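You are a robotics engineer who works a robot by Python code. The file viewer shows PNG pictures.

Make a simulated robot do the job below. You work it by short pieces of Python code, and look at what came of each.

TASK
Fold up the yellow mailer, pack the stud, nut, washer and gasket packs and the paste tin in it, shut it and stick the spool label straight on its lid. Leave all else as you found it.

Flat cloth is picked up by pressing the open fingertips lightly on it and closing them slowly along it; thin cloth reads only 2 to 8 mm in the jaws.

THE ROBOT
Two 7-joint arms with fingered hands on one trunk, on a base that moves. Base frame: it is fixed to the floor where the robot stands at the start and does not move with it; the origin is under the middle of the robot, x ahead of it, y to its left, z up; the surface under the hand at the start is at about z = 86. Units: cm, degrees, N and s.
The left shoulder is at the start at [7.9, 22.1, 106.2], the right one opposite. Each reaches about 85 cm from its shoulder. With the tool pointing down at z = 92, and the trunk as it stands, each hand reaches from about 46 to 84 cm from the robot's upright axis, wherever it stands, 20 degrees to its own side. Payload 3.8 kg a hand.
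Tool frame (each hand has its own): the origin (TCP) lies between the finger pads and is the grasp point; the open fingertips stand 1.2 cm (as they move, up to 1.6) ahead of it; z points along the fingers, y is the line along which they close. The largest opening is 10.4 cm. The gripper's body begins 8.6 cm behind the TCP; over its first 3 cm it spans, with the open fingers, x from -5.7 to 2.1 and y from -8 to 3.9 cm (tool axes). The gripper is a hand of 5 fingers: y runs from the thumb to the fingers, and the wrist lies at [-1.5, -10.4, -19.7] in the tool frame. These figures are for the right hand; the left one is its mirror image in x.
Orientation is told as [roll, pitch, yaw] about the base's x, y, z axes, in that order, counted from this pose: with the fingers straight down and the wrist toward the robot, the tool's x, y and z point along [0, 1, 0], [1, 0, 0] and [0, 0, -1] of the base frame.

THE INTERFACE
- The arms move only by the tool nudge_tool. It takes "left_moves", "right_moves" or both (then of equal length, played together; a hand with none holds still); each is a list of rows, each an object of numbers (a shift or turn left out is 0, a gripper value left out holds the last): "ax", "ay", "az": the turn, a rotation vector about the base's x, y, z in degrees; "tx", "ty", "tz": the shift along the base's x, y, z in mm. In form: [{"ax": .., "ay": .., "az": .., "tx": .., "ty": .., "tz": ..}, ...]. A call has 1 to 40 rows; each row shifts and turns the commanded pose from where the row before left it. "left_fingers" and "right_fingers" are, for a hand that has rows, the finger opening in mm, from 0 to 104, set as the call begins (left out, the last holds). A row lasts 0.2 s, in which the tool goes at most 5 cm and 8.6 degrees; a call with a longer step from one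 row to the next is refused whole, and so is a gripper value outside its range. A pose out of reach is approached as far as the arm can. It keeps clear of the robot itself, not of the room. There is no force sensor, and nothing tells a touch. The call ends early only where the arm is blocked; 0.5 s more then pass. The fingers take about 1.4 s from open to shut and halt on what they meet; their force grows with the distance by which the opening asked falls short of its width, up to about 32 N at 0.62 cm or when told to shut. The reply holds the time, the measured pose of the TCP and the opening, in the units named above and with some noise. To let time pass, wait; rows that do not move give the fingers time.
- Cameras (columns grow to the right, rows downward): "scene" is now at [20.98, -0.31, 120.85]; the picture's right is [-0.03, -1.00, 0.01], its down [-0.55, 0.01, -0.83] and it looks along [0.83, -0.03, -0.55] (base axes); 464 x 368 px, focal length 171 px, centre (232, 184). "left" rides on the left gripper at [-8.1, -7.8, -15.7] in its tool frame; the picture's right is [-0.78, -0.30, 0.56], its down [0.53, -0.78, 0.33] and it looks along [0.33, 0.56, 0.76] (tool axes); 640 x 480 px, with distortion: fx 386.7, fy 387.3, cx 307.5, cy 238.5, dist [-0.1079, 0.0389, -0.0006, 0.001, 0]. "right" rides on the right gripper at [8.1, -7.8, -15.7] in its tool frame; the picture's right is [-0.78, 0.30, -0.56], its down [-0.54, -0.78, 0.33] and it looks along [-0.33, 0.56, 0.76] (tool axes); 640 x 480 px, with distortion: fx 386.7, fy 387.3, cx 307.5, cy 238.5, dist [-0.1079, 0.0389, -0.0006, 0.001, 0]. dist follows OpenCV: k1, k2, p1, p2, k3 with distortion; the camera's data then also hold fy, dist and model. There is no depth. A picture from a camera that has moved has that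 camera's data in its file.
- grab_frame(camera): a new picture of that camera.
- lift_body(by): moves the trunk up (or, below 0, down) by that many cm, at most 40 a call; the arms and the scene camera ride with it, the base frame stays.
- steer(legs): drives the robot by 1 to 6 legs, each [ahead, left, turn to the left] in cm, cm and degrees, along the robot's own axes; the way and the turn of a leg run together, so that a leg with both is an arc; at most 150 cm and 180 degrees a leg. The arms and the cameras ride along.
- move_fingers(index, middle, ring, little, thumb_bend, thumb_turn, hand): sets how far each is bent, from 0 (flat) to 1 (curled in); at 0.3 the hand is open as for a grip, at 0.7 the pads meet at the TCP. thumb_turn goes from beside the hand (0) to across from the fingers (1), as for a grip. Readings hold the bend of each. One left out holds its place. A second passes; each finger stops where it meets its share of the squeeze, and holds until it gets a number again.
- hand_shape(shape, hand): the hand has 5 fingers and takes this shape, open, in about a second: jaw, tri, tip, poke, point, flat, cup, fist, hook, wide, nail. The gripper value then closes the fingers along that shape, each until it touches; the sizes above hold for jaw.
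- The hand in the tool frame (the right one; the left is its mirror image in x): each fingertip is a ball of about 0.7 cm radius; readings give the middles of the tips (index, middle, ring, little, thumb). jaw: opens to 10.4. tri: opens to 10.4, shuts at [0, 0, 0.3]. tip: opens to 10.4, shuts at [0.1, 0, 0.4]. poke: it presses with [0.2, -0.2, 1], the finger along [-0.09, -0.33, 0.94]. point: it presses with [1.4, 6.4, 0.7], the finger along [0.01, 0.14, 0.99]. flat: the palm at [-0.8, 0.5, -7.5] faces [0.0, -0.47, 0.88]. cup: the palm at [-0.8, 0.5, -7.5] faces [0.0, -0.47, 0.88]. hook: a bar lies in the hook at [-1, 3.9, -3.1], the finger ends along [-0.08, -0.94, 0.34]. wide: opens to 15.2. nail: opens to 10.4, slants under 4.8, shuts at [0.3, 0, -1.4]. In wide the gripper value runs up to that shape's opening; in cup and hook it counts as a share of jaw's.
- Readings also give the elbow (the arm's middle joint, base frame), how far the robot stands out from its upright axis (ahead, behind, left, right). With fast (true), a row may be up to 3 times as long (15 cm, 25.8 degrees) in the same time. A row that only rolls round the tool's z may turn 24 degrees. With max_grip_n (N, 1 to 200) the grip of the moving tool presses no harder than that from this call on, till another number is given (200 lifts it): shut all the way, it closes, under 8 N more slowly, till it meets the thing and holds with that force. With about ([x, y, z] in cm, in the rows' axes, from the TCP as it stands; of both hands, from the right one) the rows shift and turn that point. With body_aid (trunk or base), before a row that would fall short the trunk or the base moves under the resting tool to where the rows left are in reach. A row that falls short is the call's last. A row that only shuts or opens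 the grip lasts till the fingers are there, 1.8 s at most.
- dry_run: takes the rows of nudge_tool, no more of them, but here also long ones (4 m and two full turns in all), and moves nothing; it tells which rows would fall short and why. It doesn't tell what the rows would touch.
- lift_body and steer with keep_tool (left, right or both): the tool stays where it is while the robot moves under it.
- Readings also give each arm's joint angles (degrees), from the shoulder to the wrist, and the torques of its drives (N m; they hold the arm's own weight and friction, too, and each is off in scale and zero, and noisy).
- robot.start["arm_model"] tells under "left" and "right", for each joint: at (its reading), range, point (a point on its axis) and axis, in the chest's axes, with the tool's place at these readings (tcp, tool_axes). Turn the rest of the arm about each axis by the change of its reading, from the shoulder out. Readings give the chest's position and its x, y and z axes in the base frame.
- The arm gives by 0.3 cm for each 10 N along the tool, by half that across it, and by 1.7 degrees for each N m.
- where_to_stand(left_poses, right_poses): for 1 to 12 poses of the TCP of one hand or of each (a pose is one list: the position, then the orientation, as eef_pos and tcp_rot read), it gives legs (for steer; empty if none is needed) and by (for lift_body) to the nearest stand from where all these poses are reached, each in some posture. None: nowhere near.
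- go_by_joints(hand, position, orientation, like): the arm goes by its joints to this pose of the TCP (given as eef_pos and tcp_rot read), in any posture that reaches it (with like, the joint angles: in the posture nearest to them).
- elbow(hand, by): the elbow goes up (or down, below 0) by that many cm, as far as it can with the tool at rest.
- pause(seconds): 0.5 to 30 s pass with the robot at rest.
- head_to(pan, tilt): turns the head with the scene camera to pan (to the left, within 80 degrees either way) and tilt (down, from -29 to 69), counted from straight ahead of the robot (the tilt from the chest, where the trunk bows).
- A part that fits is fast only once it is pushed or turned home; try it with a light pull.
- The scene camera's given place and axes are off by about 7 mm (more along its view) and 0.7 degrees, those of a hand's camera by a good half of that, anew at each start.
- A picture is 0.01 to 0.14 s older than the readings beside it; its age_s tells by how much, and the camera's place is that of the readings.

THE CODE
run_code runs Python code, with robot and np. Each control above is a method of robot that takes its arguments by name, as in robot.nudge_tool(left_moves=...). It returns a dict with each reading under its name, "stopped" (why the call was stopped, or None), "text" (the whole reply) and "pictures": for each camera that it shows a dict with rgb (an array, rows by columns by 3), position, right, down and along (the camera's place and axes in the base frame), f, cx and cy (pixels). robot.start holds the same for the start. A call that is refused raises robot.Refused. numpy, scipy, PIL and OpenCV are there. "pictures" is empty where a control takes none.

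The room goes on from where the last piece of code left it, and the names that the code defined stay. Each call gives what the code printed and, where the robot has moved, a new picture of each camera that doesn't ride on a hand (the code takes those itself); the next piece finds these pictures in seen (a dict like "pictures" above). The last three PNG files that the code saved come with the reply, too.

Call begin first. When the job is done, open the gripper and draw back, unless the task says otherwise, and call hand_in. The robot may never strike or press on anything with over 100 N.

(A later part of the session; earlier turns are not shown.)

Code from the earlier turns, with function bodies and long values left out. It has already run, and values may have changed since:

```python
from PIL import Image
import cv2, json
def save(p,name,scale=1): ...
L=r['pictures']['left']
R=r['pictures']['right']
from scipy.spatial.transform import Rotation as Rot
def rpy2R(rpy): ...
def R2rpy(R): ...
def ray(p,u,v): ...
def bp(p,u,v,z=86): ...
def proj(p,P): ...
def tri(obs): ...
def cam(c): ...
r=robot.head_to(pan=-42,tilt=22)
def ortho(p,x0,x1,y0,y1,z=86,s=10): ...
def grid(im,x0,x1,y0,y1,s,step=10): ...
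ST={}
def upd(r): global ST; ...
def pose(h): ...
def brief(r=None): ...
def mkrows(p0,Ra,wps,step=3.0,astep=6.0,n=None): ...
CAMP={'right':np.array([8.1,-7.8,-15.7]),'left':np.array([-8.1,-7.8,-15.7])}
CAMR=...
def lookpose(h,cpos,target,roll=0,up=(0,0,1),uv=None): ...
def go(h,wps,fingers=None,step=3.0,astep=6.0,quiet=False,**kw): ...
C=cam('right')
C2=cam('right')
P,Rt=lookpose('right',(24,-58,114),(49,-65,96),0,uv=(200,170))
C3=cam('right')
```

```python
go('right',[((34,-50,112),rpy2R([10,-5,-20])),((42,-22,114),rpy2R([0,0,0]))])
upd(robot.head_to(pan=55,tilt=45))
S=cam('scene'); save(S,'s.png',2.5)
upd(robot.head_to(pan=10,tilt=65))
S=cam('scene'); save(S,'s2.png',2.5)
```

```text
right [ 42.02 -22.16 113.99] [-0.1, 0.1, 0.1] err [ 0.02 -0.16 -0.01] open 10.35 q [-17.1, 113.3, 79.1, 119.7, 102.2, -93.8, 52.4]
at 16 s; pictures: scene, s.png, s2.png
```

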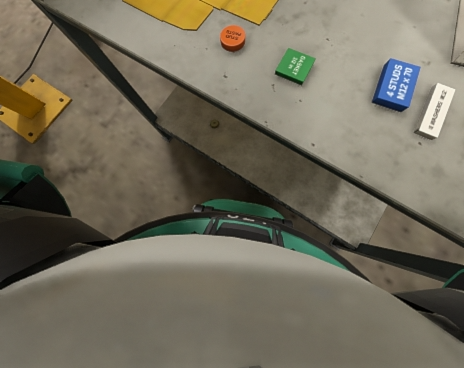

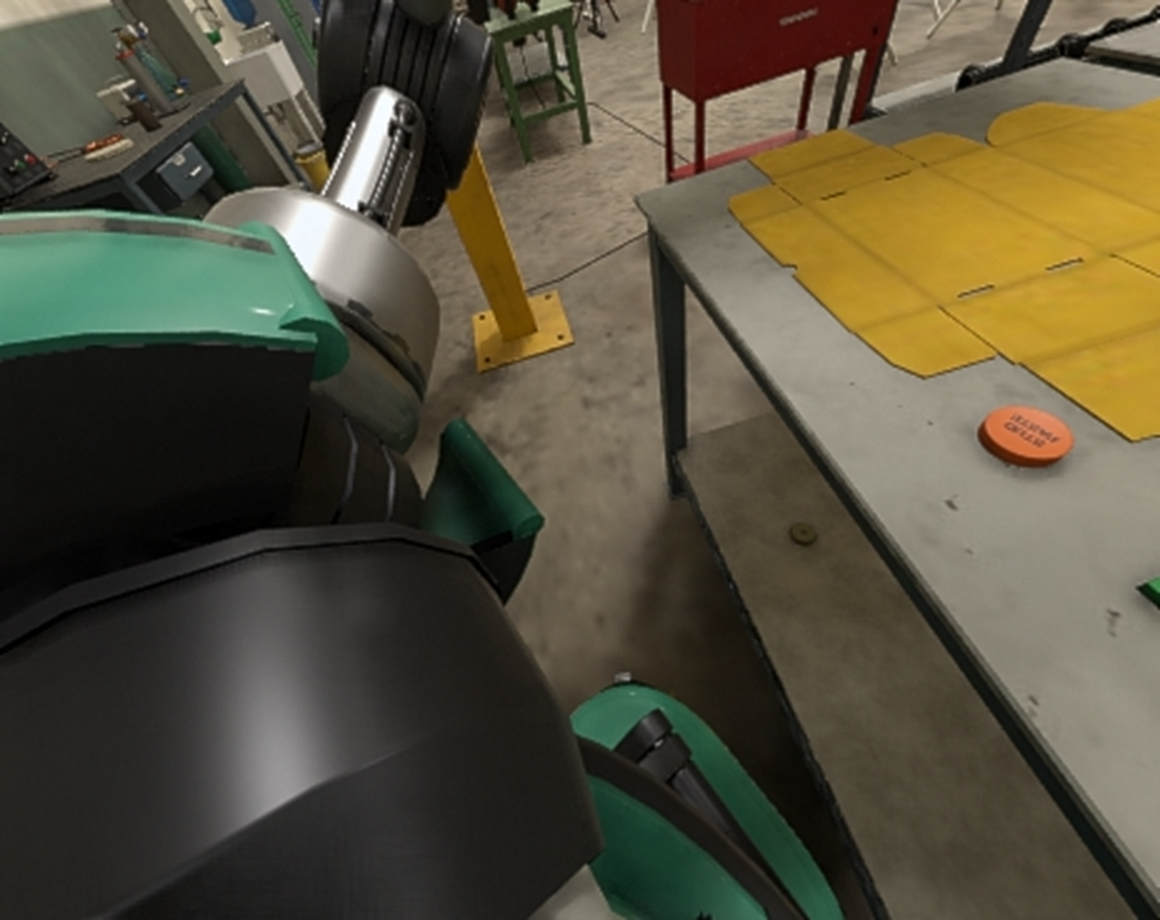

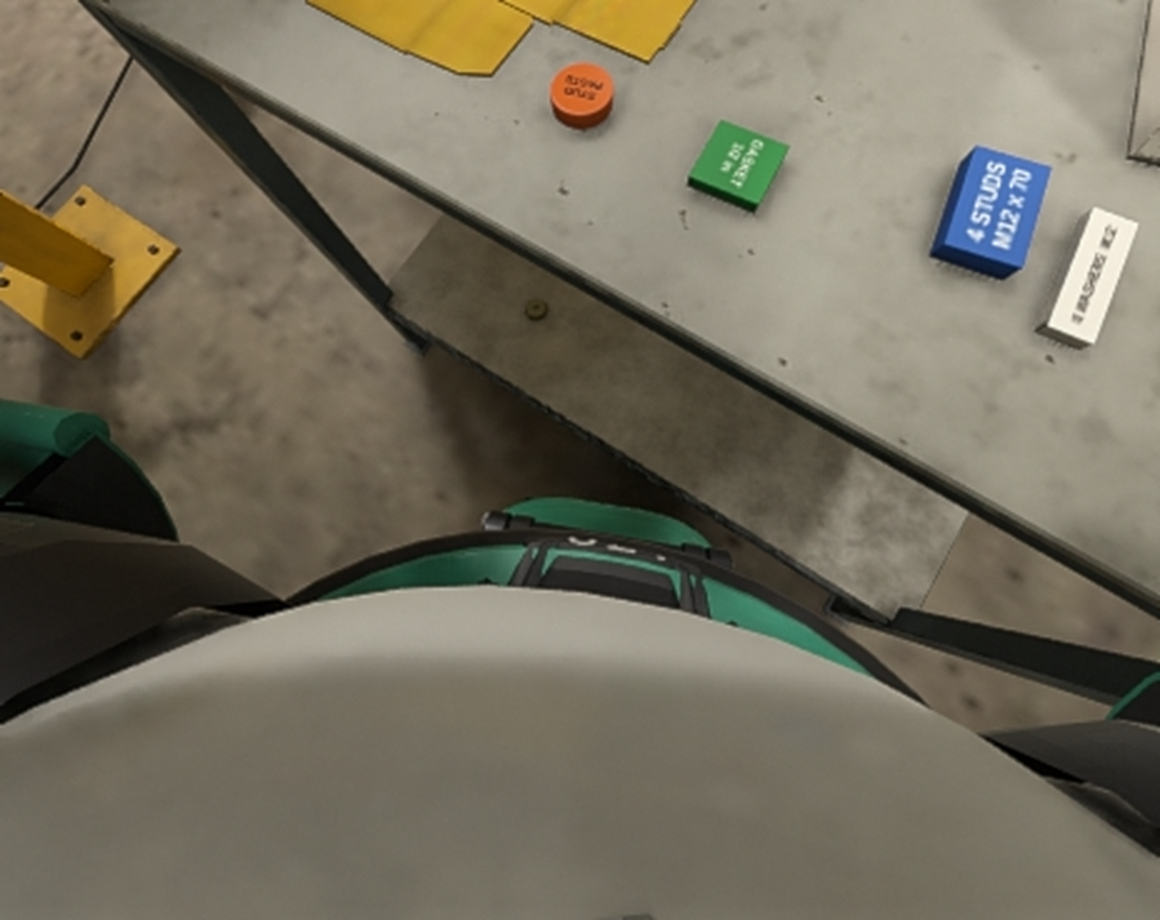

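```python
r=upd(robot.steer(legs=[[-6,2,0],[0,0,-23.3],[0,52,0]])); print(r['text'])
upd(robot.head_to(pan=0,tilt=35))
S=cam('scene'); save(S,'s.png',2.5)
```

```text
t: 21.0
left_eef_pos: [63.34, 49.62, 114.24]
left_tcp_rot: [0.2, 0.0, -24.2]
left_opening: 10.39
left_shape: jaw
left_bend: [0.3, 0.3, 0.3, 0.3, 0.3, 0.97]
left_fingertips: [[-0.59, 5.78, 0.3], [1.15, 5.91, 0.42], [2.82, 6.03, -0.06], [4.25, 5.7, -1.89], [0.04, -5.91, 0.3]]
left_joint angles: [113.7, 52.9, -47.3, 116.5, 83.9, -115.0, 56.2]
left_joint torques: [8.63, -1.26, 4.31, -2.48, -0.58, 0.41, -0.02]
left_elbow: [57.48, 79.57, 111.68]
right_eef_pos: [44.44, 12.5, 113.99]
right_tcp_rot: [-0.3, 0.1, -24.0]
right_opening: 10.35
right_shape: jaw
right_bend: [0.3, 0.3, 0.3, 0.3, 0.3, 0.97]
right_fingertips: [[0.66, 5.77, 0.37], [-1.13, 5.8, 0.39], [-2.75, 5.88, -0.01], [-4.29, 5.75, -1.89], [0.01, -5.87, 0.23]]
right_joint angles: [-17.0, 113.4, 79.0, 119.7, 102.1, -93.9, 52.4]
right_joint torques: [7.42, 6.2, 6.06, -3.52, -0.49, 0.47, 0.0]
right_elbow: [9.71, 0.2, 118.35]
trunk travel left (down, up): [-15.1, 30.5]
robot x, y, heading: [15.15, 49.88, -24.1]
stands out: [51.7, 37.7, 51.8, 54.9]
chest position: [18.76, 48.4, 107.23]
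chest axes: [[0.8856, -0.3968, -0.2413], [0.4092, 0.9125, 0.0015], [0.2196, -0.1, 0.9705]]
head pan, tilt: [10.0, 65.0]
at 22 s; pictures: scene, s.png
```

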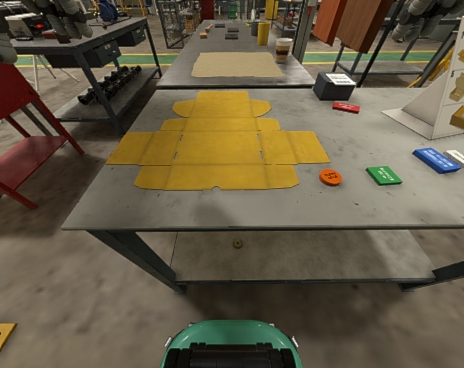

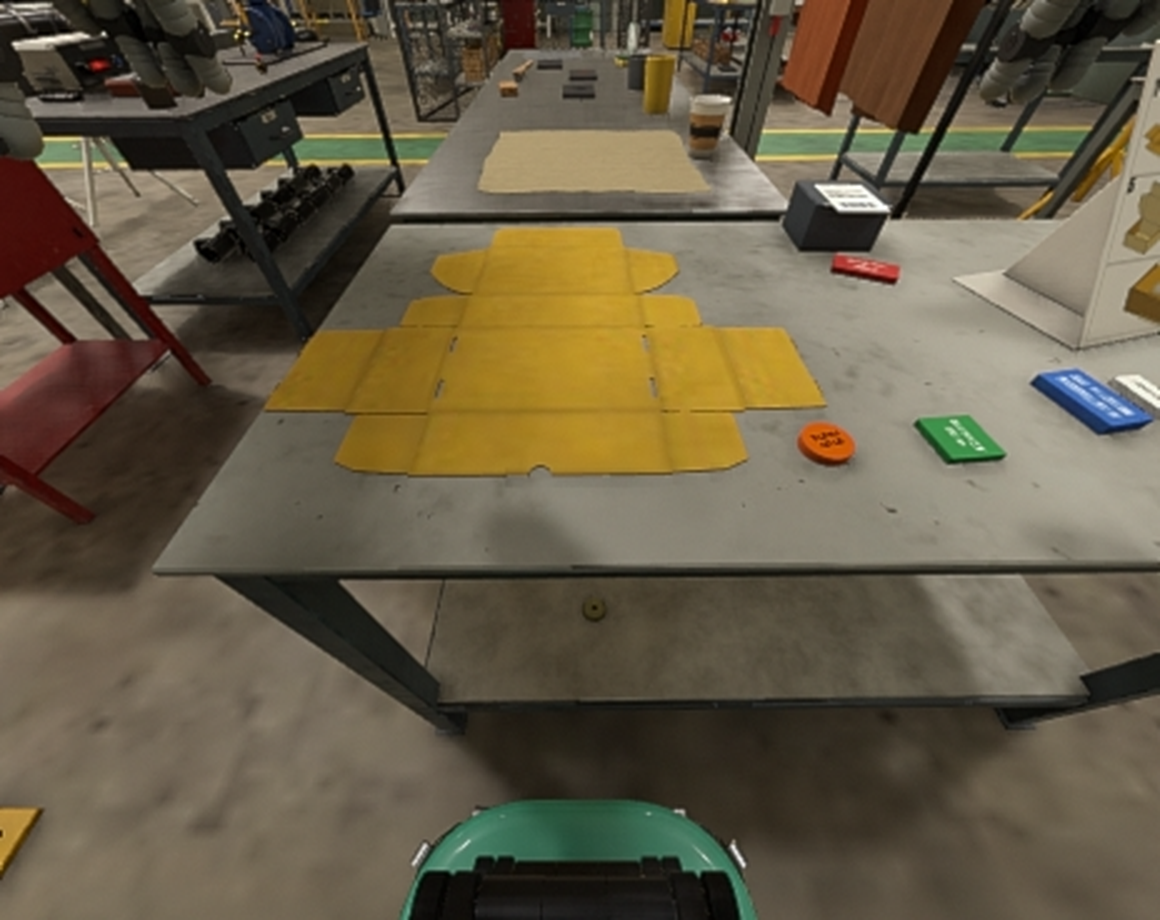

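```python
YAW=-23.5
RW=Rot.from_euler('z',YAW,degrees=True).as_matrix()  # W->base
def pose(h): return RW.T@np.array(ST[h+'_eef_pos'],float), RW.T@rpy2R(ST[h+'_tcp_rot'])
def toW(p):
    q=dict(p)
    for k in('position','right','down','along'): q[k]=RW.T@np.array(p[k])
    return q
def cam(c):
    q=toW(robot.grab_frame(camera=c)['pictures'][c]); q['name']=c
    if c!='scene': q['pose']=pose(c)
    return q
def rowsB(rows):
    out=[]
    for r in rows:
        t=RW@np.array([r.get('tx',0),r.get('ty',0),r.get('tz',0)]);a=RW@np.array([r.get('ax',0),r.get('ay',0),r.get('az',0)])
        out.append(dict(tx=float(t[0]),ty=float(t[1]),tz=float(t[2]),ax=float(a[0]),ay=float(a[1]),az=float(a[2])))
    return out
def show(h,tgt=None):
    P,Rt=pose(h)
    print(h,P.round(2),R2rpy(Rt).round(1),'' if tgt is None else 'err %s'%(P-np.array(tgt)).round(2),'open',ST[h+'_opening'],'q',np.round(ST[h+'_joint angles']).astype(int))
def go(h,wps,fingers=None,step=3.0,astep=6.0,quiet=False,**kw):
    if isinstance(wps,tuple): wps=[wps]
    rows=rowsB(mkrows(*pose(h),wps,step,astep))
    for i in range(0,len(rows),40):
        a={h+'_moves':rows[i:i+40]}
        if fingers is not None: a[h+'_fingers']=fingers
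        r=upd(robot.nudge_tool(**a,**kw))
        if r['stopped']: print('STOPPED',r['stopped']); break
    if not quiet: show(h,wps[-1][0])
    return r
def dry(h,wps,step=3.0,astep=6.0,full=False):
    if isinstance(wps,tuple): wps=[wps]
    rows=rowsB(mkrows(*pose(h),wps,step,astep))
    if len(rows)>40: rows=rowsB(mkrows(*pose(h),wps,step*len(rows)/25,astep*len(rows)/25))
    t=robot.dry_run(**{h+'_moves':rows})['text']
    return t if full else t.split('\n')[0]
def tips(h):
    P,Rt=pose(h); return P+np.array(ST[h+'_fingertips'])@Rt.T
def base():
    x,y,hd=ST['robot x, y, heading']; return (RW.T@np.array([x,y,0]))[:2].round(1),hd-YAW
show('left');show('right');print(base())
S=cam('scene')
b=(20,110,-5,100)
Image.fromarray(grid(ortho(S,*b,s=10),*b,10)).save('o1.png')
views=[]
for h,cp,tg in [('left',(40,52,132),(58,55,86)),('right',(40,52,130),(58,55,86))]:
  for roll in(-90,-60,-30,0,30,60,90):
    P,Rt=lookpose(h,cp,tg,roll,up=(1,0,0),uv=(420,170) if h=='left' else (200,170))
    print(h,roll,P.round(1),R2rpy(Rt).round(0),dry(h,(P,Rt))[:150])
```

```text
left [ 38.39  70.89 114.18] [ 0.1  0.  -0.6]  open 10.39 q [ 114   53  -47  116   84 -115   56]
right [ 35.87  29.52 113.98] [-0.3  0.  -0.4]  open 10.35 q [-17 113  79 120 102 -94  52]
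(array([-6. , 51.8]), -0.5)
left -90 [ 41.4  46.5 113.5] [-27.  41. 107.] left hand would fall short: row 19, 20, 21 (row 19: joint 1, 7 at its end (1 is at the shoulder); short by 1.0 cm and 5.0 degrees; another posture of 
left -60 [ 39.   50.1 112.8] [-26.  30.  79.] every row is in reach
left -30 [ 38.5  54.5 112.9] [-19.  21.  54.] every row is in reach
left 0 [ 40.1  58.5 113.8] [-10.  15.  29.] every row is in reach
left 30 [ 43.4  61.  115.3] [ 1. 13.  4.] every row is in reach
left 60 [ 47.5  61.4 116.9] [ 12.  17. -21.] every row is in reach
left 90 [ 51.2  59.6 118.2] [ 21.  24. -46.] every row is in reach
right -90 [ 51.1  46.4 115.2] [-15.  19.  48.] right hand would fall short: row 8, 9, 10 (row 8: joint 2 at its end (1 is at the shoulder); short by 2.4 cm and 6.0 degrees; another posture of the a
right -60 [ 47.4  45.  113.6] [-5. 14. 23.] right hand would fall short: row 7 (row 7: joint 2 at its end (1 is at the shoulder); short by 2.8 cm and 4.0 degrees; another posture of the arm reac
right -30 [ 43.5  45.7 112.1] [ 7. 14. -2.] every row is in reach
right 0 [ 40.5  48.5 111. ] [ 18.  18. -27.] every row is in reach
right 30 [ 39.1  52.5 110.7] [ 26.  27. -52.] right hand would fall short: row 12 (row 12: joint 2 at its end (1 is at the shoulder); short by 0.8 cm and 2.0 degrees; another posture of the arm re
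right 60 [ 39.7  56.6 111.2] [ 30.  38. -77.] right hand would fall short: row 14, 15, 16, 17 (row 14: joint 2 at its end (1 is at the shoulder); short by 1.1 cm and 3.0 degrees; another posture o
right 90 [ 42.2  59.8 112.5] [  26.   49. -108.] right hand would fall short: row 15, 16, 17, 18, 19, 20, 21, 22 (row 15: joint 2 at its end (1 is at the shoulder); short by 0.9 cm and 3.0 degrees; a
at 22 s; pictures: scene, o1.png
```

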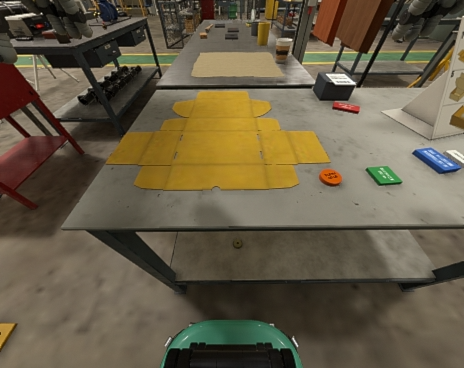

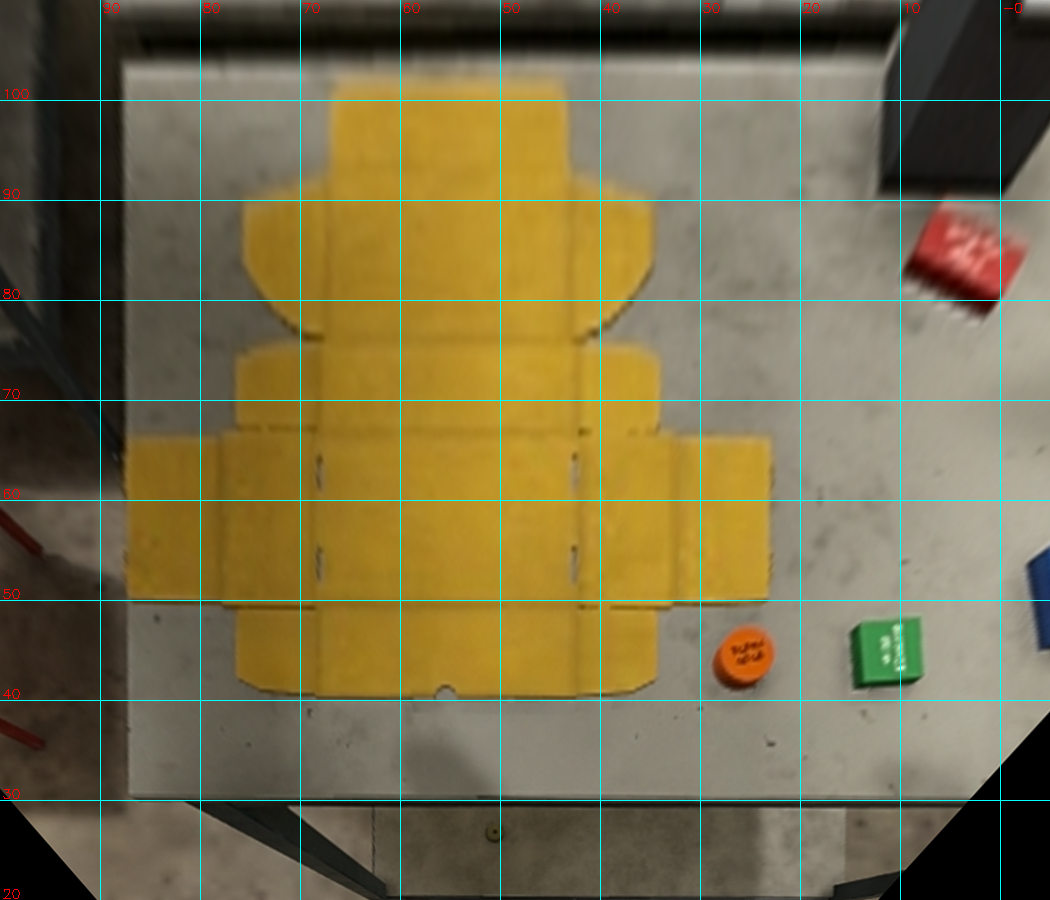

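```python
V={}
P,Rt=lookpose('left',(42,54,130),(58,55,86),30,up=(1,0,0),uv=(440,170))
go('left',(P,Rt)); V['l1']=cam('left'); save(V['l1'],'l.png',2)
go('left',((42,78,114),rpy2R([0,10,0]))); V['l2']=cam('left')
P,Rt=lookpose('right',(42,50,130),(58,53,86),-30,up=(1,0,0),uv=(190,170))
go('right',(P,Rt)); V['r1']=cam('right'); save(V['r1'],'r.png',2)
b=(30,105,15,92)
o=[grid(ortho(V[k],*b,s=9),*b,9) for k in('l1','r1')]
Image.fromarray(np.hstack(o)).save('o1.png')
```

```text
left [ 45.39  63.04 113.19] [ 1.3 13.3  4.5] err [ 0.06  0.07 -0.04] open 10.39 q [ 131   35  -76   90   91 -108   59]
left [ 42.02  78.11 114.3 ] [-0.3 10.  -0.1] err [0.02 0.11 0.3 ] open 10.39 q [ 132   61  -74  101   94 -106   41]
right [ 44.95  43.48 112.16] [ 5.5 15.4 -2.8] err [-0.05  0.1   0.07] open 10.35 q [-30 146  76  90 112 -87  59]
at 28 s; pictures: scene, l.png, r.png, o1.png
```

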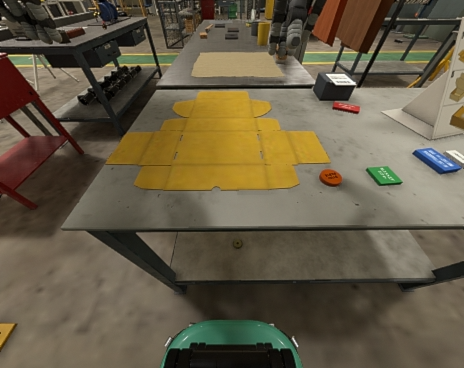

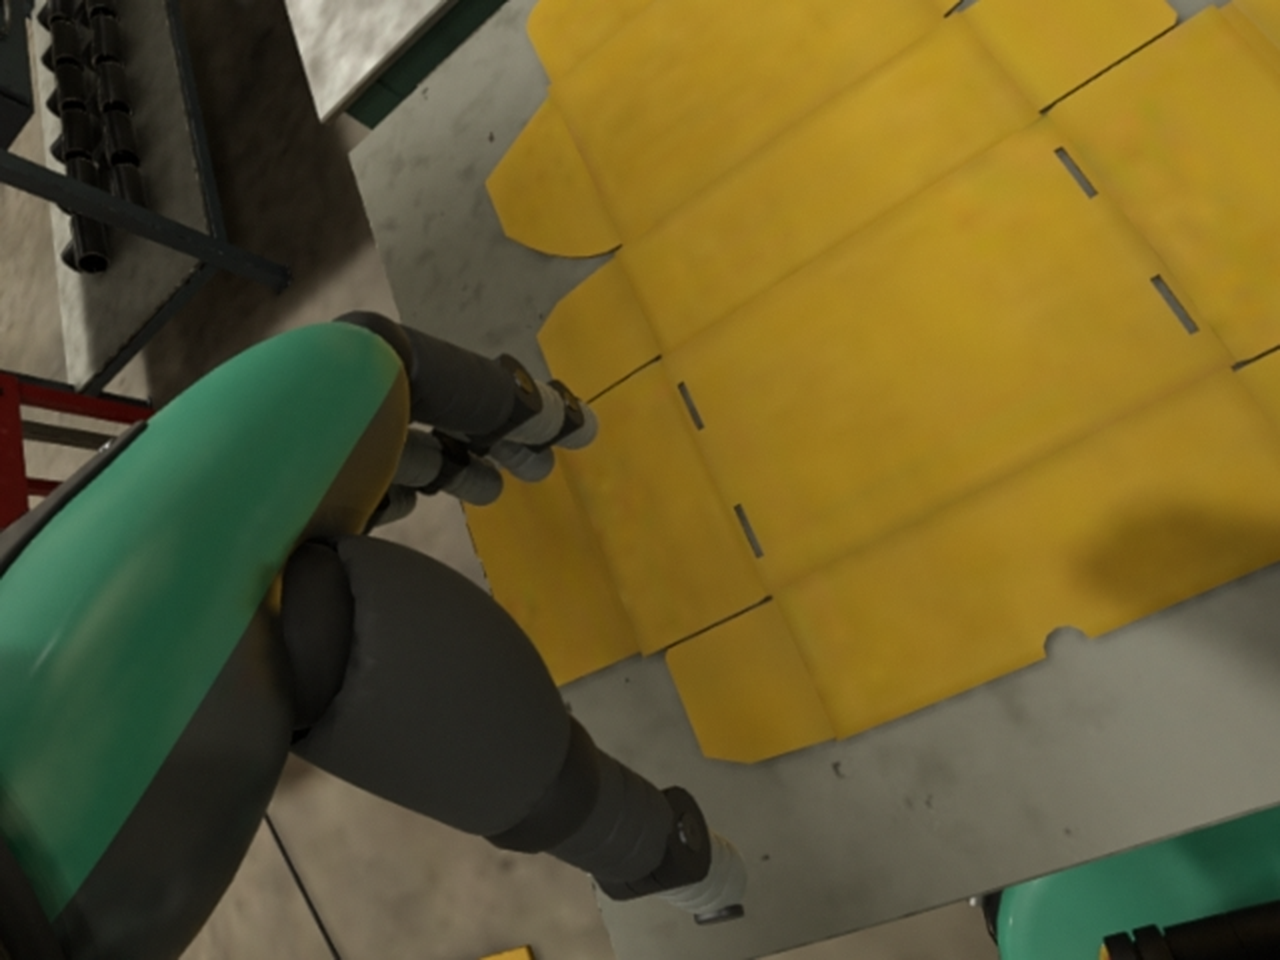

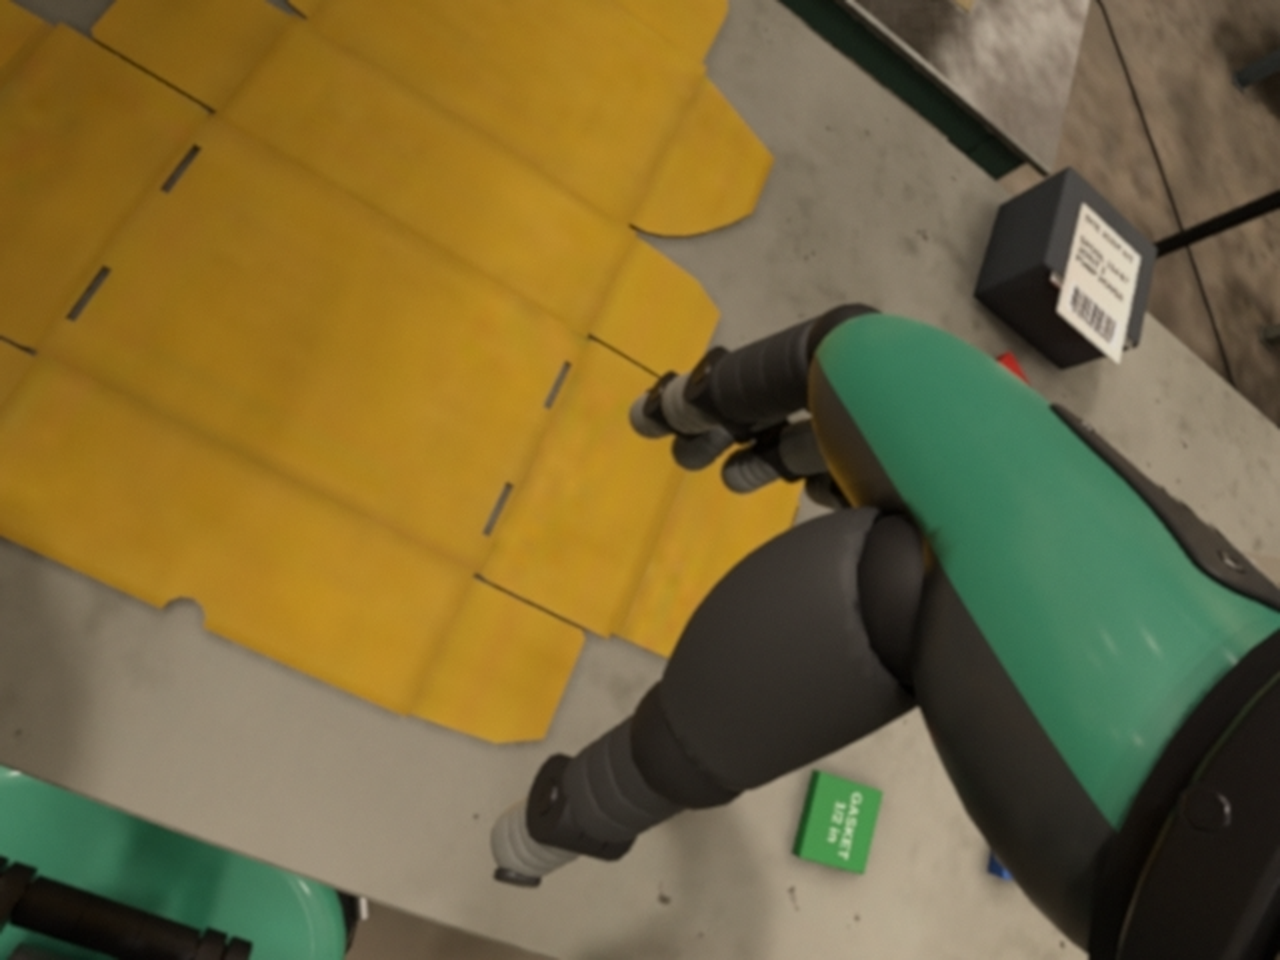

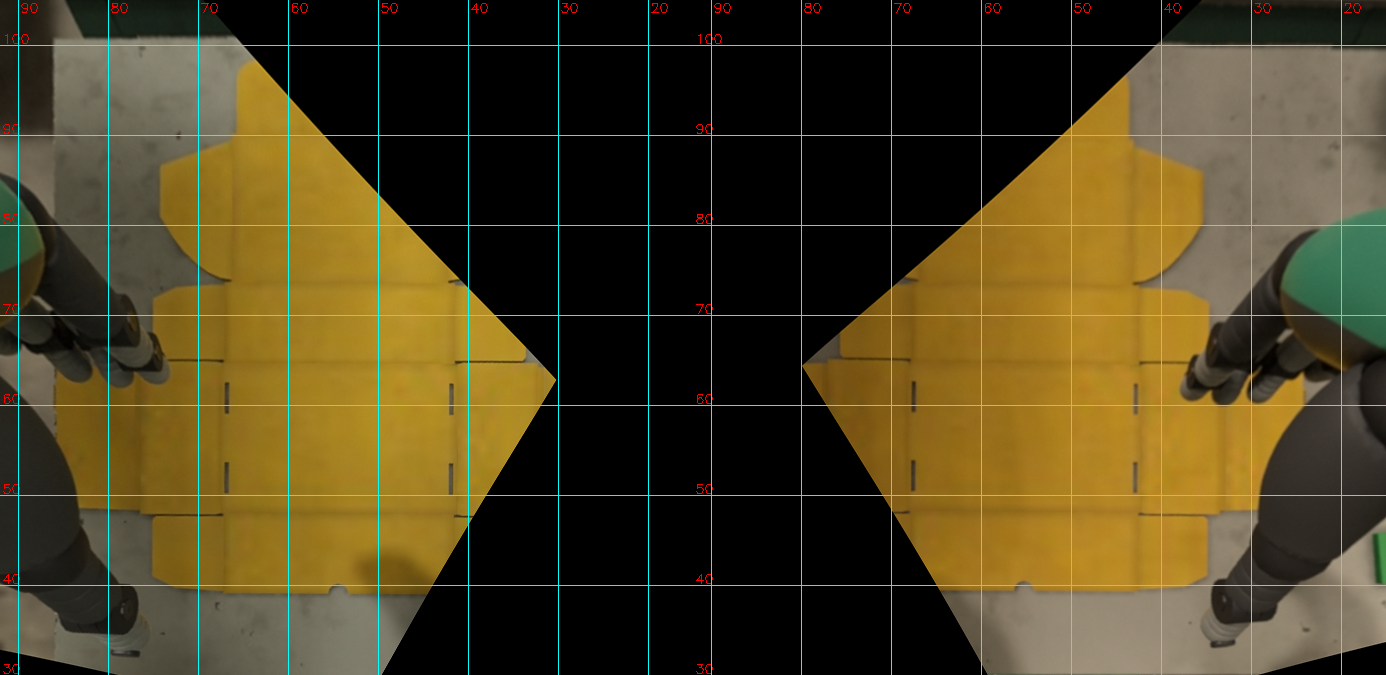

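```python
from scipy.optimize import least_squares
AM=robot.start['arm_model']
def chest():
    return RW.T@np.array(ST['chest position']), RW.T@np.array(ST['chest axes']).T
def fk(h,q,ch=None,full=False):
    m=AM[h]; Rc=np.eye(3); tc=np.zeros(3); pts=[]
    for i in range(7):
        a=np.array(m['axis'][i]);a=a/np.linalg.norm(a);p=np.array(m['point'][i])
        pts.append(Rc@p+tc)
        th=np.radians(q[i]-m['at'][i]); K=np.array([[0,-a[2],a[1]],[a[2],0,-a[0]],[-a[1],a[0],0]])
        Ri=np.eye(3)+np.sin(th)*K+(1-np.cos(th))*K@K
        tc=Rc@(p-Ri@p)+tc; Rc=Rc@Ri
    cp,cR=ch or chest()
    P=cp+cR@(Rc@np.array(m['tcp'])+tc); Rt=cR@Rc@np.array(m['tool_axes']).T
    if full: return P,Rt,cp+np.array(pts)@cR.T
    return P,Rt
for h in('left','right'):
    P,Rt,pts=fk(h,ST[h+'_joint angles'],full=True); print(P,R2rpy(Rt),pose(h)[0],R2rpy(pose(h)[1])); print(pts.round(1), RW.T@ST[h+'_elbow'])
RNG=np.array(AM['left']['range'])
def ik(h,P,Rt,q0=None,ch=None,w=0.02):
    q0=np.array(ST[h+'_joint angles'] if q0 is None else q0,float); ch=ch or chest()
    q0=np.clip(q0,RNG[:,0]+1.1,RNG[:,1]-1.1)
    def f(q):
        p,r=fk(h,q,ch)
        E=r@Rt.T; e=np.array([E[2,1]-E[1,2],E[0,2]-E[2,0],E[1,0]-E[0,1]])/2
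        ang=np.arctan2(np.linalg.norm(e),(np.trace(E)-1)/2); e=e/(np.linalg.norm(e)+1e-12)*ang
        mid=RNG.mean(1);hw=(RNG[:,1]-RNG[:,0])/2
        return np.r_[p-P,e*30,w*10*((q-mid)/hw)**3,w*0.02*(q-q0)]
    s=least_squares(f,q0,bounds=(RNG[:,0]+1,RNG[:,1]-1),max_nfev=60)
    return s.x,np.linalg.norm(s.fun[:6])
def iks(h,P,Rt,n=14,ch=None):
    rs=np.random.RandomState(0);out=[]
    for i in range(n):
        q,e=ik(h,np.array(P,float),Rt,rs.uniform(RNG[:,0],RNG[:,1]),ch)
        if e<0.3 and not any(np.abs(q-o).max()<20 for o in out): out.append(q)
    return out
for h,P in(('left',(50,68,92)),('right',(50,40,92))):
    for q in iks(h,P,rpy2R([0,0,0])): print(h,q.round(),'elbow',fk(h,q,full=True)[2][3].round())
```

```text
[ 42.1752685   78.1136113  114.10307464] [-3.08744551e-01  1.00117756e+01 -5.21877757e-03] [ 42.16293107  78.15456316 114.2       ] [-3.00000000e-01  1.02000000e+01 -5.09385711e-15]
[[  2.1  67.2 106.3]
 [  2.2  74.1 106.3]
 [  6.1  81.6 108.4]
 [ 16.9  97.9 115. ]
 [ 23.9  93.7 122.2]
 [ 35.3  79.7 135.3]
 [ 37.8  79.7 130.4]] [ 16.62562261  97.96463072 115.38      ]
[ 45.03194805  43.46606616 112.12253506] [ 5.67123958 15.27864577 -2.69475884] [ 44.95049589  43.48021411 112.16      ] [ 5.5 15.4 -2.8]
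[[  1.8  36.7 106.3]
 [  1.7  29.8 106.3]
 [  6.7  24.9 111.6]
 [ 20.   15.7 124.5]
 [ 27.5  22.4 128.6]
 [ 39.9  40.3 133.7]
 [ 42.   40.6 128.6]] [ 20.13927098  15.37578175 124.78      ]
left [ 102.   56.  -79.  116. -119.   81. -119.] elbow [ 21.  96. 106.]
left [-33. 131.  51. 116.  77. -58.  71.] elbow [ 19.  94. 119.]
left [ 49. -22.   4. 116. 156. 111. 166.] elbow [20. 63. 86.]
left [102.  56. -79. 116.  61. -81.  61.] elbow [ 21.  96. 106.]
left [  49.   -9.   -2.  116.  -11. -114.   -2.] elbow [21. 69. 84.]
left [ -33.  132.   50.  116. -103.   57. -109.] elbow [ 19.  94. 119.]
right [ 115.   48.  -93.  113. -115.   77. -112.] elbow [ 23.  10. 110.]
right [ 87.  43. -62. 113.  52. -92.  59.] elbow [ 24.  11. 101.]
right [  60.   19.  -28.  113.   23. -110.   35.] elbow [24. 21. 89.]
right [  90.   44.  -65.  113. -127.   90. -120.] elbow [ 24.  11. 102.]
at 28 s; pictures: none, as the robot has not moved
```

```python
go('right',((45,25,112),rpy2R([0,0,0])))
upd(robot.lift_body(by=10)); print(ST['chest position'],ST['chest axes'],ST['trunk travel left (down, up)'])
upd(robot.head_to(pan=0,tilt=42))
CAL={'left':[],'right':[],'scene':[]}
CAL['scene'].append(cam('scene'))
def mir(P,rpy): return (P[0],110-P[1],P[2]),(-rpy[0],rpy[1],-rpy[2])
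cands=[((48,64,108),(0,10,0)),((52,68,100),(0,10,-25)),((50,58,104),(-10,20,35)),((60,66,108),(15,25,-35)),((44,60,98),(0,-10,-10)),((55,72,104),(-25,10,-10))]
for P,o in cands:
    t=dry('left',(P,rpy2R(o)))
    if not t.startswith('every'): print('skip',P,o,t[:120]); continue
    go('left',(P,rpy2R(o))); upd(robot.pause(seconds=0.5)); CAL['left'].append(cam('left'))
go('left',((45,82,115),rpy2R([0,0,0])))
for c in cands:
    P,o=mir(*c)
    t=dry('right',(P,rpy2R(o)))
    if not t.startswith('every'): print('skip',P,o,t[:120]); continue
    go('right',(P,rpy2R(o))); upd(robot.pause(seconds=0.5)); CAL['right'].append(cam('right'))
def sheet(ps,name,cols=3,sc=0.8):
    ims=[cv2.resize(p['rgb'] if isinstance(p,dict) else p,(int(640*sc),int(480*sc)),interpolation=cv2.INTER_AREA if sc<1 else cv2.INTER_CUBIC) for p in ps]
    while len(ims)%cols: ims.append(np.zeros_like(ims[0]))
    Image.fromarray(np.vstack([np.hstack(ims[i:i+cols]) for i in range(0,len(ims),cols)])).save(name)
sheet(CAL['left'],'l.png');sheet(CAL['right'],'r.png')
```

```text
right [ 44.82  24.97 112.02] [ 0.6 -0.3  0.1] err [-0.18 -0.03  0.02] open 10.35 q [-24 115  73 106  96 -84  40]
[15.37, 50.01, 117.93] [[0.9069, -0.4064, -0.1113], [0.409, 0.9125, 0.0], [0.1016, -0.0455, 0.9938]] [-25.1, 20.5]
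left [ 48.01  64.12 108.1 ] [0.2 9.9 0. ] err [0.01 0.12 0.1 ] open 10.39 q [ 97  41 -72  98  70 -94  55]
left [ 51.82  67.72 100.06] [  0.2  10.3 -24.9] err [-0.18 -0.28  0.06] open 10.39 q [ 89  45 -73  90  76 -76  20]
left [ 49.89  58.25 103.91] [-9.8 19.9 35.2] err [-0.11  0.25 -0.09] open 10.39 q [ 92  30 -72  89  68 -98  94]
left [ 60.19  66.02 108.03] [ 14.7  25.  -35.1] err [0.19 0.02 0.03] open 10.39 q [104   9 -76  36  72 -90 -17]
left [43.83 59.9  97.95] [ -0.1 -10.4  -9.6] err [-0.17 -0.1  -0.05] open 10.39 q [ 81  51 -78 126  39 -76  68]
left [ 55.06  72.22 104.32] [-25.1  10.2 -10.4] err [0.06 0.22 0.32] open 10.39 q [ 86  49 -65  77  92 -72  25]
left [ 44.93  81.77 114.91] [ 0.  -0.1 -0. ] err [-0.07 -0.23 -0.09] open 10.39 q [ 98  70 -63 109  77 -88  37]
skip (48, 46, 108) (0, 10, 0) right hand would fall short: row 9 (row 9: joint 1, 2 at its end (1 is at the shoulder); short by 1.7 cm and 1.0 degrees
right [ 51.97  42.17 100.09] [ 0.2 10.3 25.1] err [-0.03  0.17  0.09] open 10.35 q [-61 147  66  87  98 -56  27]
skip (50, 52, 104) (10, 20, -35) right hand would fall short: row 2, 3, 4, 5, 6, 7, 8, 9, 10, 11 (row 2: joint 1, 2 at its end (1 is at the shoulder); sh
skip (60, 44, 108) (-15, 25, 35) right hand would fall short: row 1, 2, 3, 4, 5 (row 1: joint 1, 2 at its end (1 is at the shoulder); short by 1.7 cm and
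right [44.16 50.28 97.79] [ -0.1 -10.3   9.8] err [ 0.16  0.28 -0.21] open 10.35 q [-65 147  68 118  48 -64  91]
right [ 55.02  37.9  104.01] [25.4  9.7 10.4] err [ 0.02 -0.1   0.01] open 10.35 q [-60 138  64  79 120 -49  27]
at 58 s; pictures: scene, l.png, r.png
```

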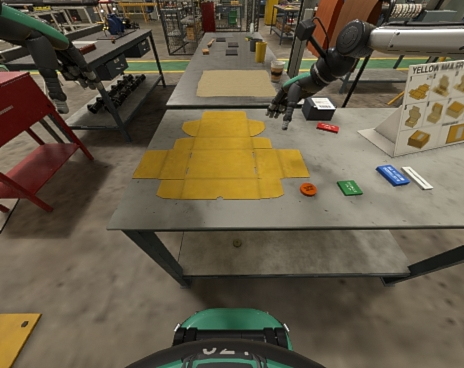

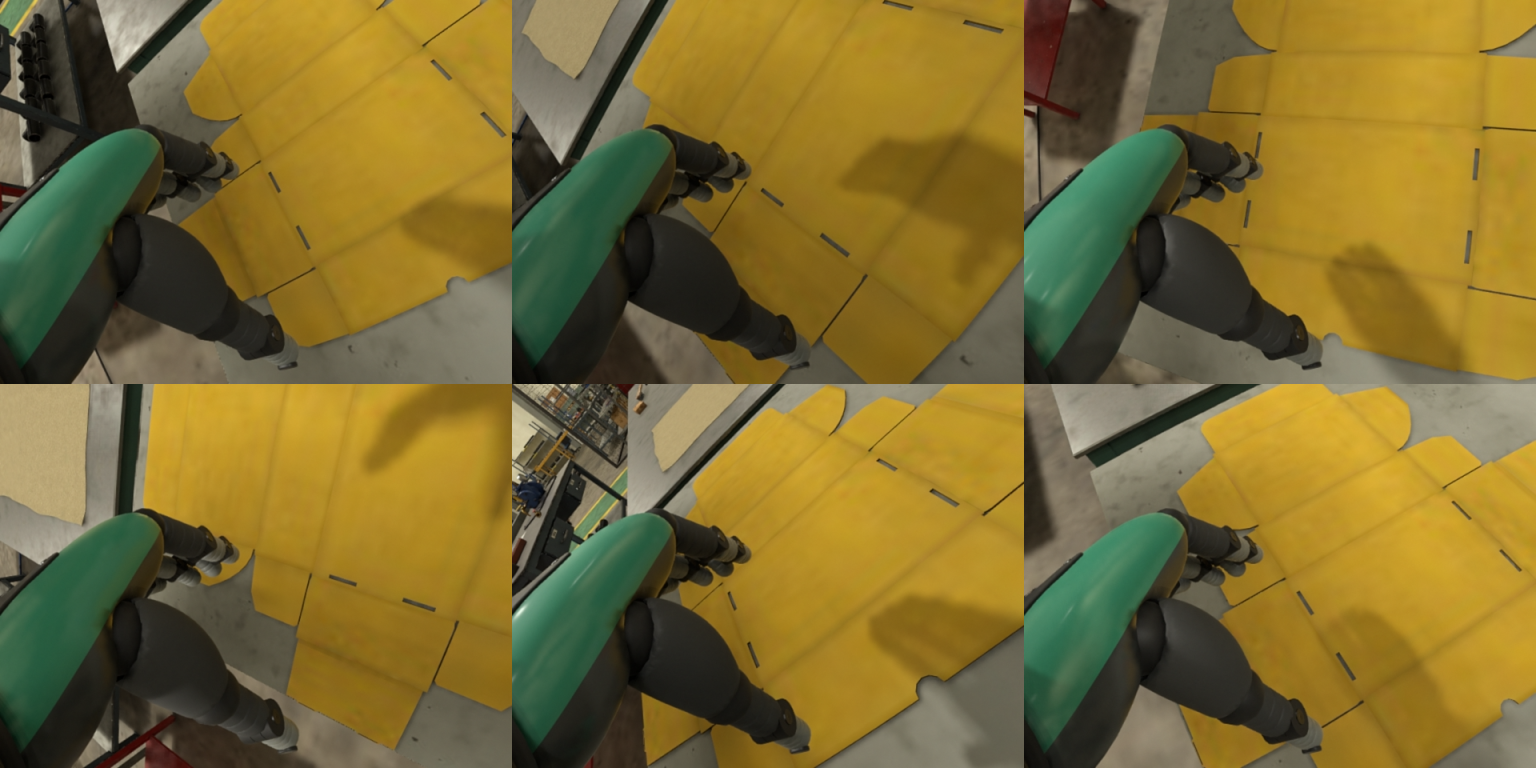

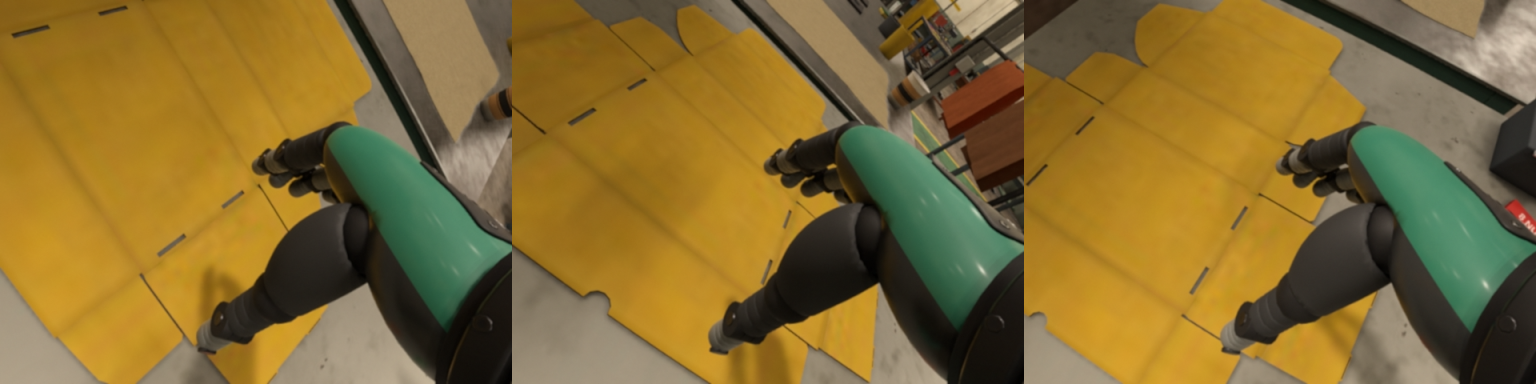

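```python
def gj(h,P,Rt,like=None):
    a=dict(hand=h,position=[float(x) for x in RW@np.array(P,float)],orientation=[float(x) for x in R2rpy(RW@Rt)])
    if like is not None: a['like']=[float(x) for x in like]
    r=upd(robot.go_by_joints(**a)); 
    if r['stopped']: print('STOPPED',r['stopped'])
    show(h,P); return r
go('right',((45,22,116),rpy2R([0,0,0])))
q,e=ik('right',np.array((45,22,116.)),rpy2R([0,0,0]),ST['left_joint angles']);print(q,e)
gj('right',(45,22,116),rpy2R([0,0,0]),q)
for c in [cands[0],cands[2],cands[3]]:
    P,o=mir(*c)
    t=dry('right',(P,rpy2R(o)))
    if not t.startswith('every'): print('skip',P,o,t[:120]); continue
    go('right',(P,rpy2R(o))); upd(robot.pause(seconds=0.5)); CAL['right'].append(cam('right'))
go('right',((45,26,112),rpy2R([0,0,0])))
CAL['scene'].append(cam('scene'))
slots0=np.array([[51.9,67.2],[60.9,67.2],[51.9,42.4],[60.9,42.4]])
def findslot(p,c,z=86,rad=3.2,s=20):
    o=ortho(p,c[0]-rad,c[0]+rad,c[1]-2.2,c[1]+2.2,z,s).astype(float)
    yel=(o[...,0]+o[...,1])/2-o[...,2]
    m=np.median(yel); w=np.clip((m*0.8-yel)/m,0,1)
    n,lab,st,cen=cv2.connectedComponentsWithStats((w>0.08).astype(np.uint8))
    best=None
    for i in range(1,n):
        x,y,ww,hh,a=st[i]
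        if 2.6*s<hh<4.4*s and ww<1.3*s and x>0 and y>0 and x+ww<o.shape[1] and y+hh<o.shape[0]:
            Y,X=np.nonzero(lab==i); W=w[Y,X]
            yy=(Y*W).sum()/W.sum(); xx=(X*W).sum()/W.sum()
            best=np.array([c[0]+rad-yy/s,c[1]+2.2-xx/s,z])
    return best
OBS=[]
for h in('left','right'):
    for p in CAL[h]+[V[k] for k in V if V[k]['name']==h]:
        row=[]
        for j,c in enumerate(slots0):
            f=findslot(p,c)
            if f is not None: OBS.append((p,j,proj(p,f))); row.append(f[:2].round(2).tolist())
            else: row.append(None)
        print(h,row)
```

```text
right [ 44.8   22.03 116.33] [-0.3  0.  -0. ] err [-0.2   0.03  0.33] open 10.35 q [-25 115  52 107  94 -70  37]
[111.11453221  68.71024586 -76.07959969 106.31355011  80.67519527
 -85.29457632  36.46764503] 0.0005838139587458142
right [ 44.99  21.91 116.  ] [ 0.   0.  -0.1] err [-0.01 -0.09  0.  ] open 10.35 q [104  68 -69 107  79 -87  36]
right [ 48.09  46.31 107.84] [-0.3 10.  -0.2] err [ 0.09  0.31 -0.16] open 10.35 q [104  30 -80  92  74 -91  61]
right [ 49.94  51.72 103.7 ] [ 10.1  20.4 -34.9] err [-0.06 -0.28 -0.3 ] open 10.35 q [ 99  19 -80  80  73 -94  98]
right [ 59.69  44.06 108.2 ] [-14.7  24.8  34.2] err [-0.31  0.06  0.2 ] open 10.35 q [108 -11 -81  10  77 -87 -22]
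right [ 44.63  25.91 112.01] [ 0.4 -0.6 -0.1] err [-0.37 -0.09  0.01] open 10.35 q [102  67 -72 113  75 -83  44]
left [[51.72, 66.85], [60.59, 66.84], [51.66, 41.9], [60.51, 41.86]]
left [[51.73, 66.81], [60.71, 66.79], [51.7, 41.61], None]
left [[51.77, 67.27], None, [51.69, 42.22], [60.57, 42.19]]
code13:22: RuntimeWarning: divide by zero encountered in divide
  m=np.median(yel); w=np.clip((m*0.8-yel)/m,0,1)
code13:22: RuntimeWarning: invalid value encountered in divide
  m=np.median(yel); w=np.clip((m*0.8-yel)/m,0,1)
left [[51.52, 66.54], [60.38, 66.52], None, None]
left [[51.99, 67.14], [60.95, 67.13], [51.96, 41.95], [60.95, 41.9]]
left [[51.66, 66.76], [60.56, 66.75], [51.68, 41.71], [60.56, 41.7]]
left [[51.91, 66.87], [60.8, 66.83], [51.82, 41.97], [60.66, 41.91]]
left [[52.06, 66.5], [60.92, 66.47], None, None]
right [[51.95, 67.74], [60.78, 67.68], [51.78, 42.91], [60.53, 42.87]]
right [[52.22, 67.53], [61.09, 67.51], [52.02, 42.67], [60.77, 42.64]]
right [[52.06, 67.71], [60.89, 67.68], [51.97, 42.91], [60.7, 42.87]]
right [None, [61.02, 67.31], [52.07, 42.71], [60.77, 42.66]]
right [[52.26, 66.9], [61.0, 66.85], [52.12, 42.42], None]
right [None, None, [51.45, 42.95], [60.11, 42.9]]
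right [[52.2, 67.56], [60.92, 67.51], [51.99, 42.92], [60.65, 42.86]]
at 76 s; pictures: scene
```

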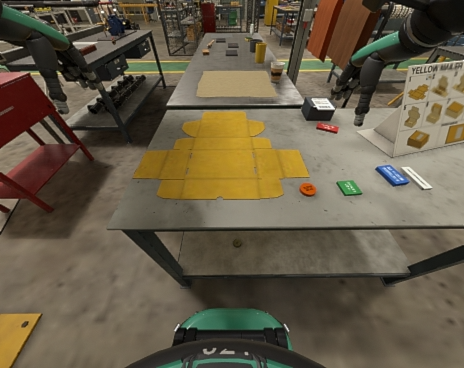

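```python
def corr(p,x):
    q=dict(p); C=np.stack([p['right'],p['down'],p['along']],1)
    q['position']=p['position']+C@x[:3]; C2=C@Rot.from_rotvec(x[3:6],degrees=True).as_matrix()
    q['right'],q['down'],q['along']=C2.T; return q
def slotp(x,j):
    ca,cb,yw,da,db,z=x; s=[(-1,1),(1,1),(-1,-1),(1,-1)][j]
    v=Rot.from_euler('z',yw,degrees=True).apply([s[0]*da,s[1]*db,0]); return v+[ca,cb,z]
def res(x):
    r=[]
    for p,j,uv in OBS:
        q=corr(p,x[:6] if p['name']=='left' else x[6:12]); r+=list((proj(q,slotp(x[12:],j))-uv)/1.5)
    return np.r_[r,x[:3]/0.3,x[3:6]/0.35,x[6:9]/0.3,x[9:12]/0.35]
s=least_squares(res,np.r_[np.zeros(12),56.3,54.8,0,4.4,12.4,86]); print(s.x.round(2),np.sqrt(np.mean(s.fun[:-12]**2))*1.5)
print(np.sqrt(np.diag(np.linalg.inv(s.jac.T@s.jac))).round(2))
CORR={'left':s.x[:6],'right':s.x[6:12],'scene':np.zeros(6)}
BL=s.x[12:].copy()
b=(36,102,20,90)
ims=[ortho(corr(p,CORR[p['name']]),*b,z=BL[5],s=14) for p in (CAL['left'][5],CAL['right'][2])]
Image.fromarray(grid(ims[0],*b,14,5)).save('o1.png');Image.fromarray(grid(ims[1],*b,14,5)).save('o2.png')
```

```text
[ 2.100e-01  1.000e-01  4.800e-01 -2.000e-01 -4.000e-02  2.400e-01
 -2.000e-02  3.700e-01 -5.000e-02 -3.700e-01  2.500e-01 -1.800e-01
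  5.584e+01  5.459e+01 -3.400e-01  4.340e+00  1.222e+01  8.625e+01] 0.5694276781374263
[0.14 0.15 0.16 0.22 0.2  0.18 0.15 0.16 0.16 0.22 0.21 0.19 0.06 0.06
 0.19 0.03 0.04 0.08]
at 76 s; pictures: o1.png, o2.png
```

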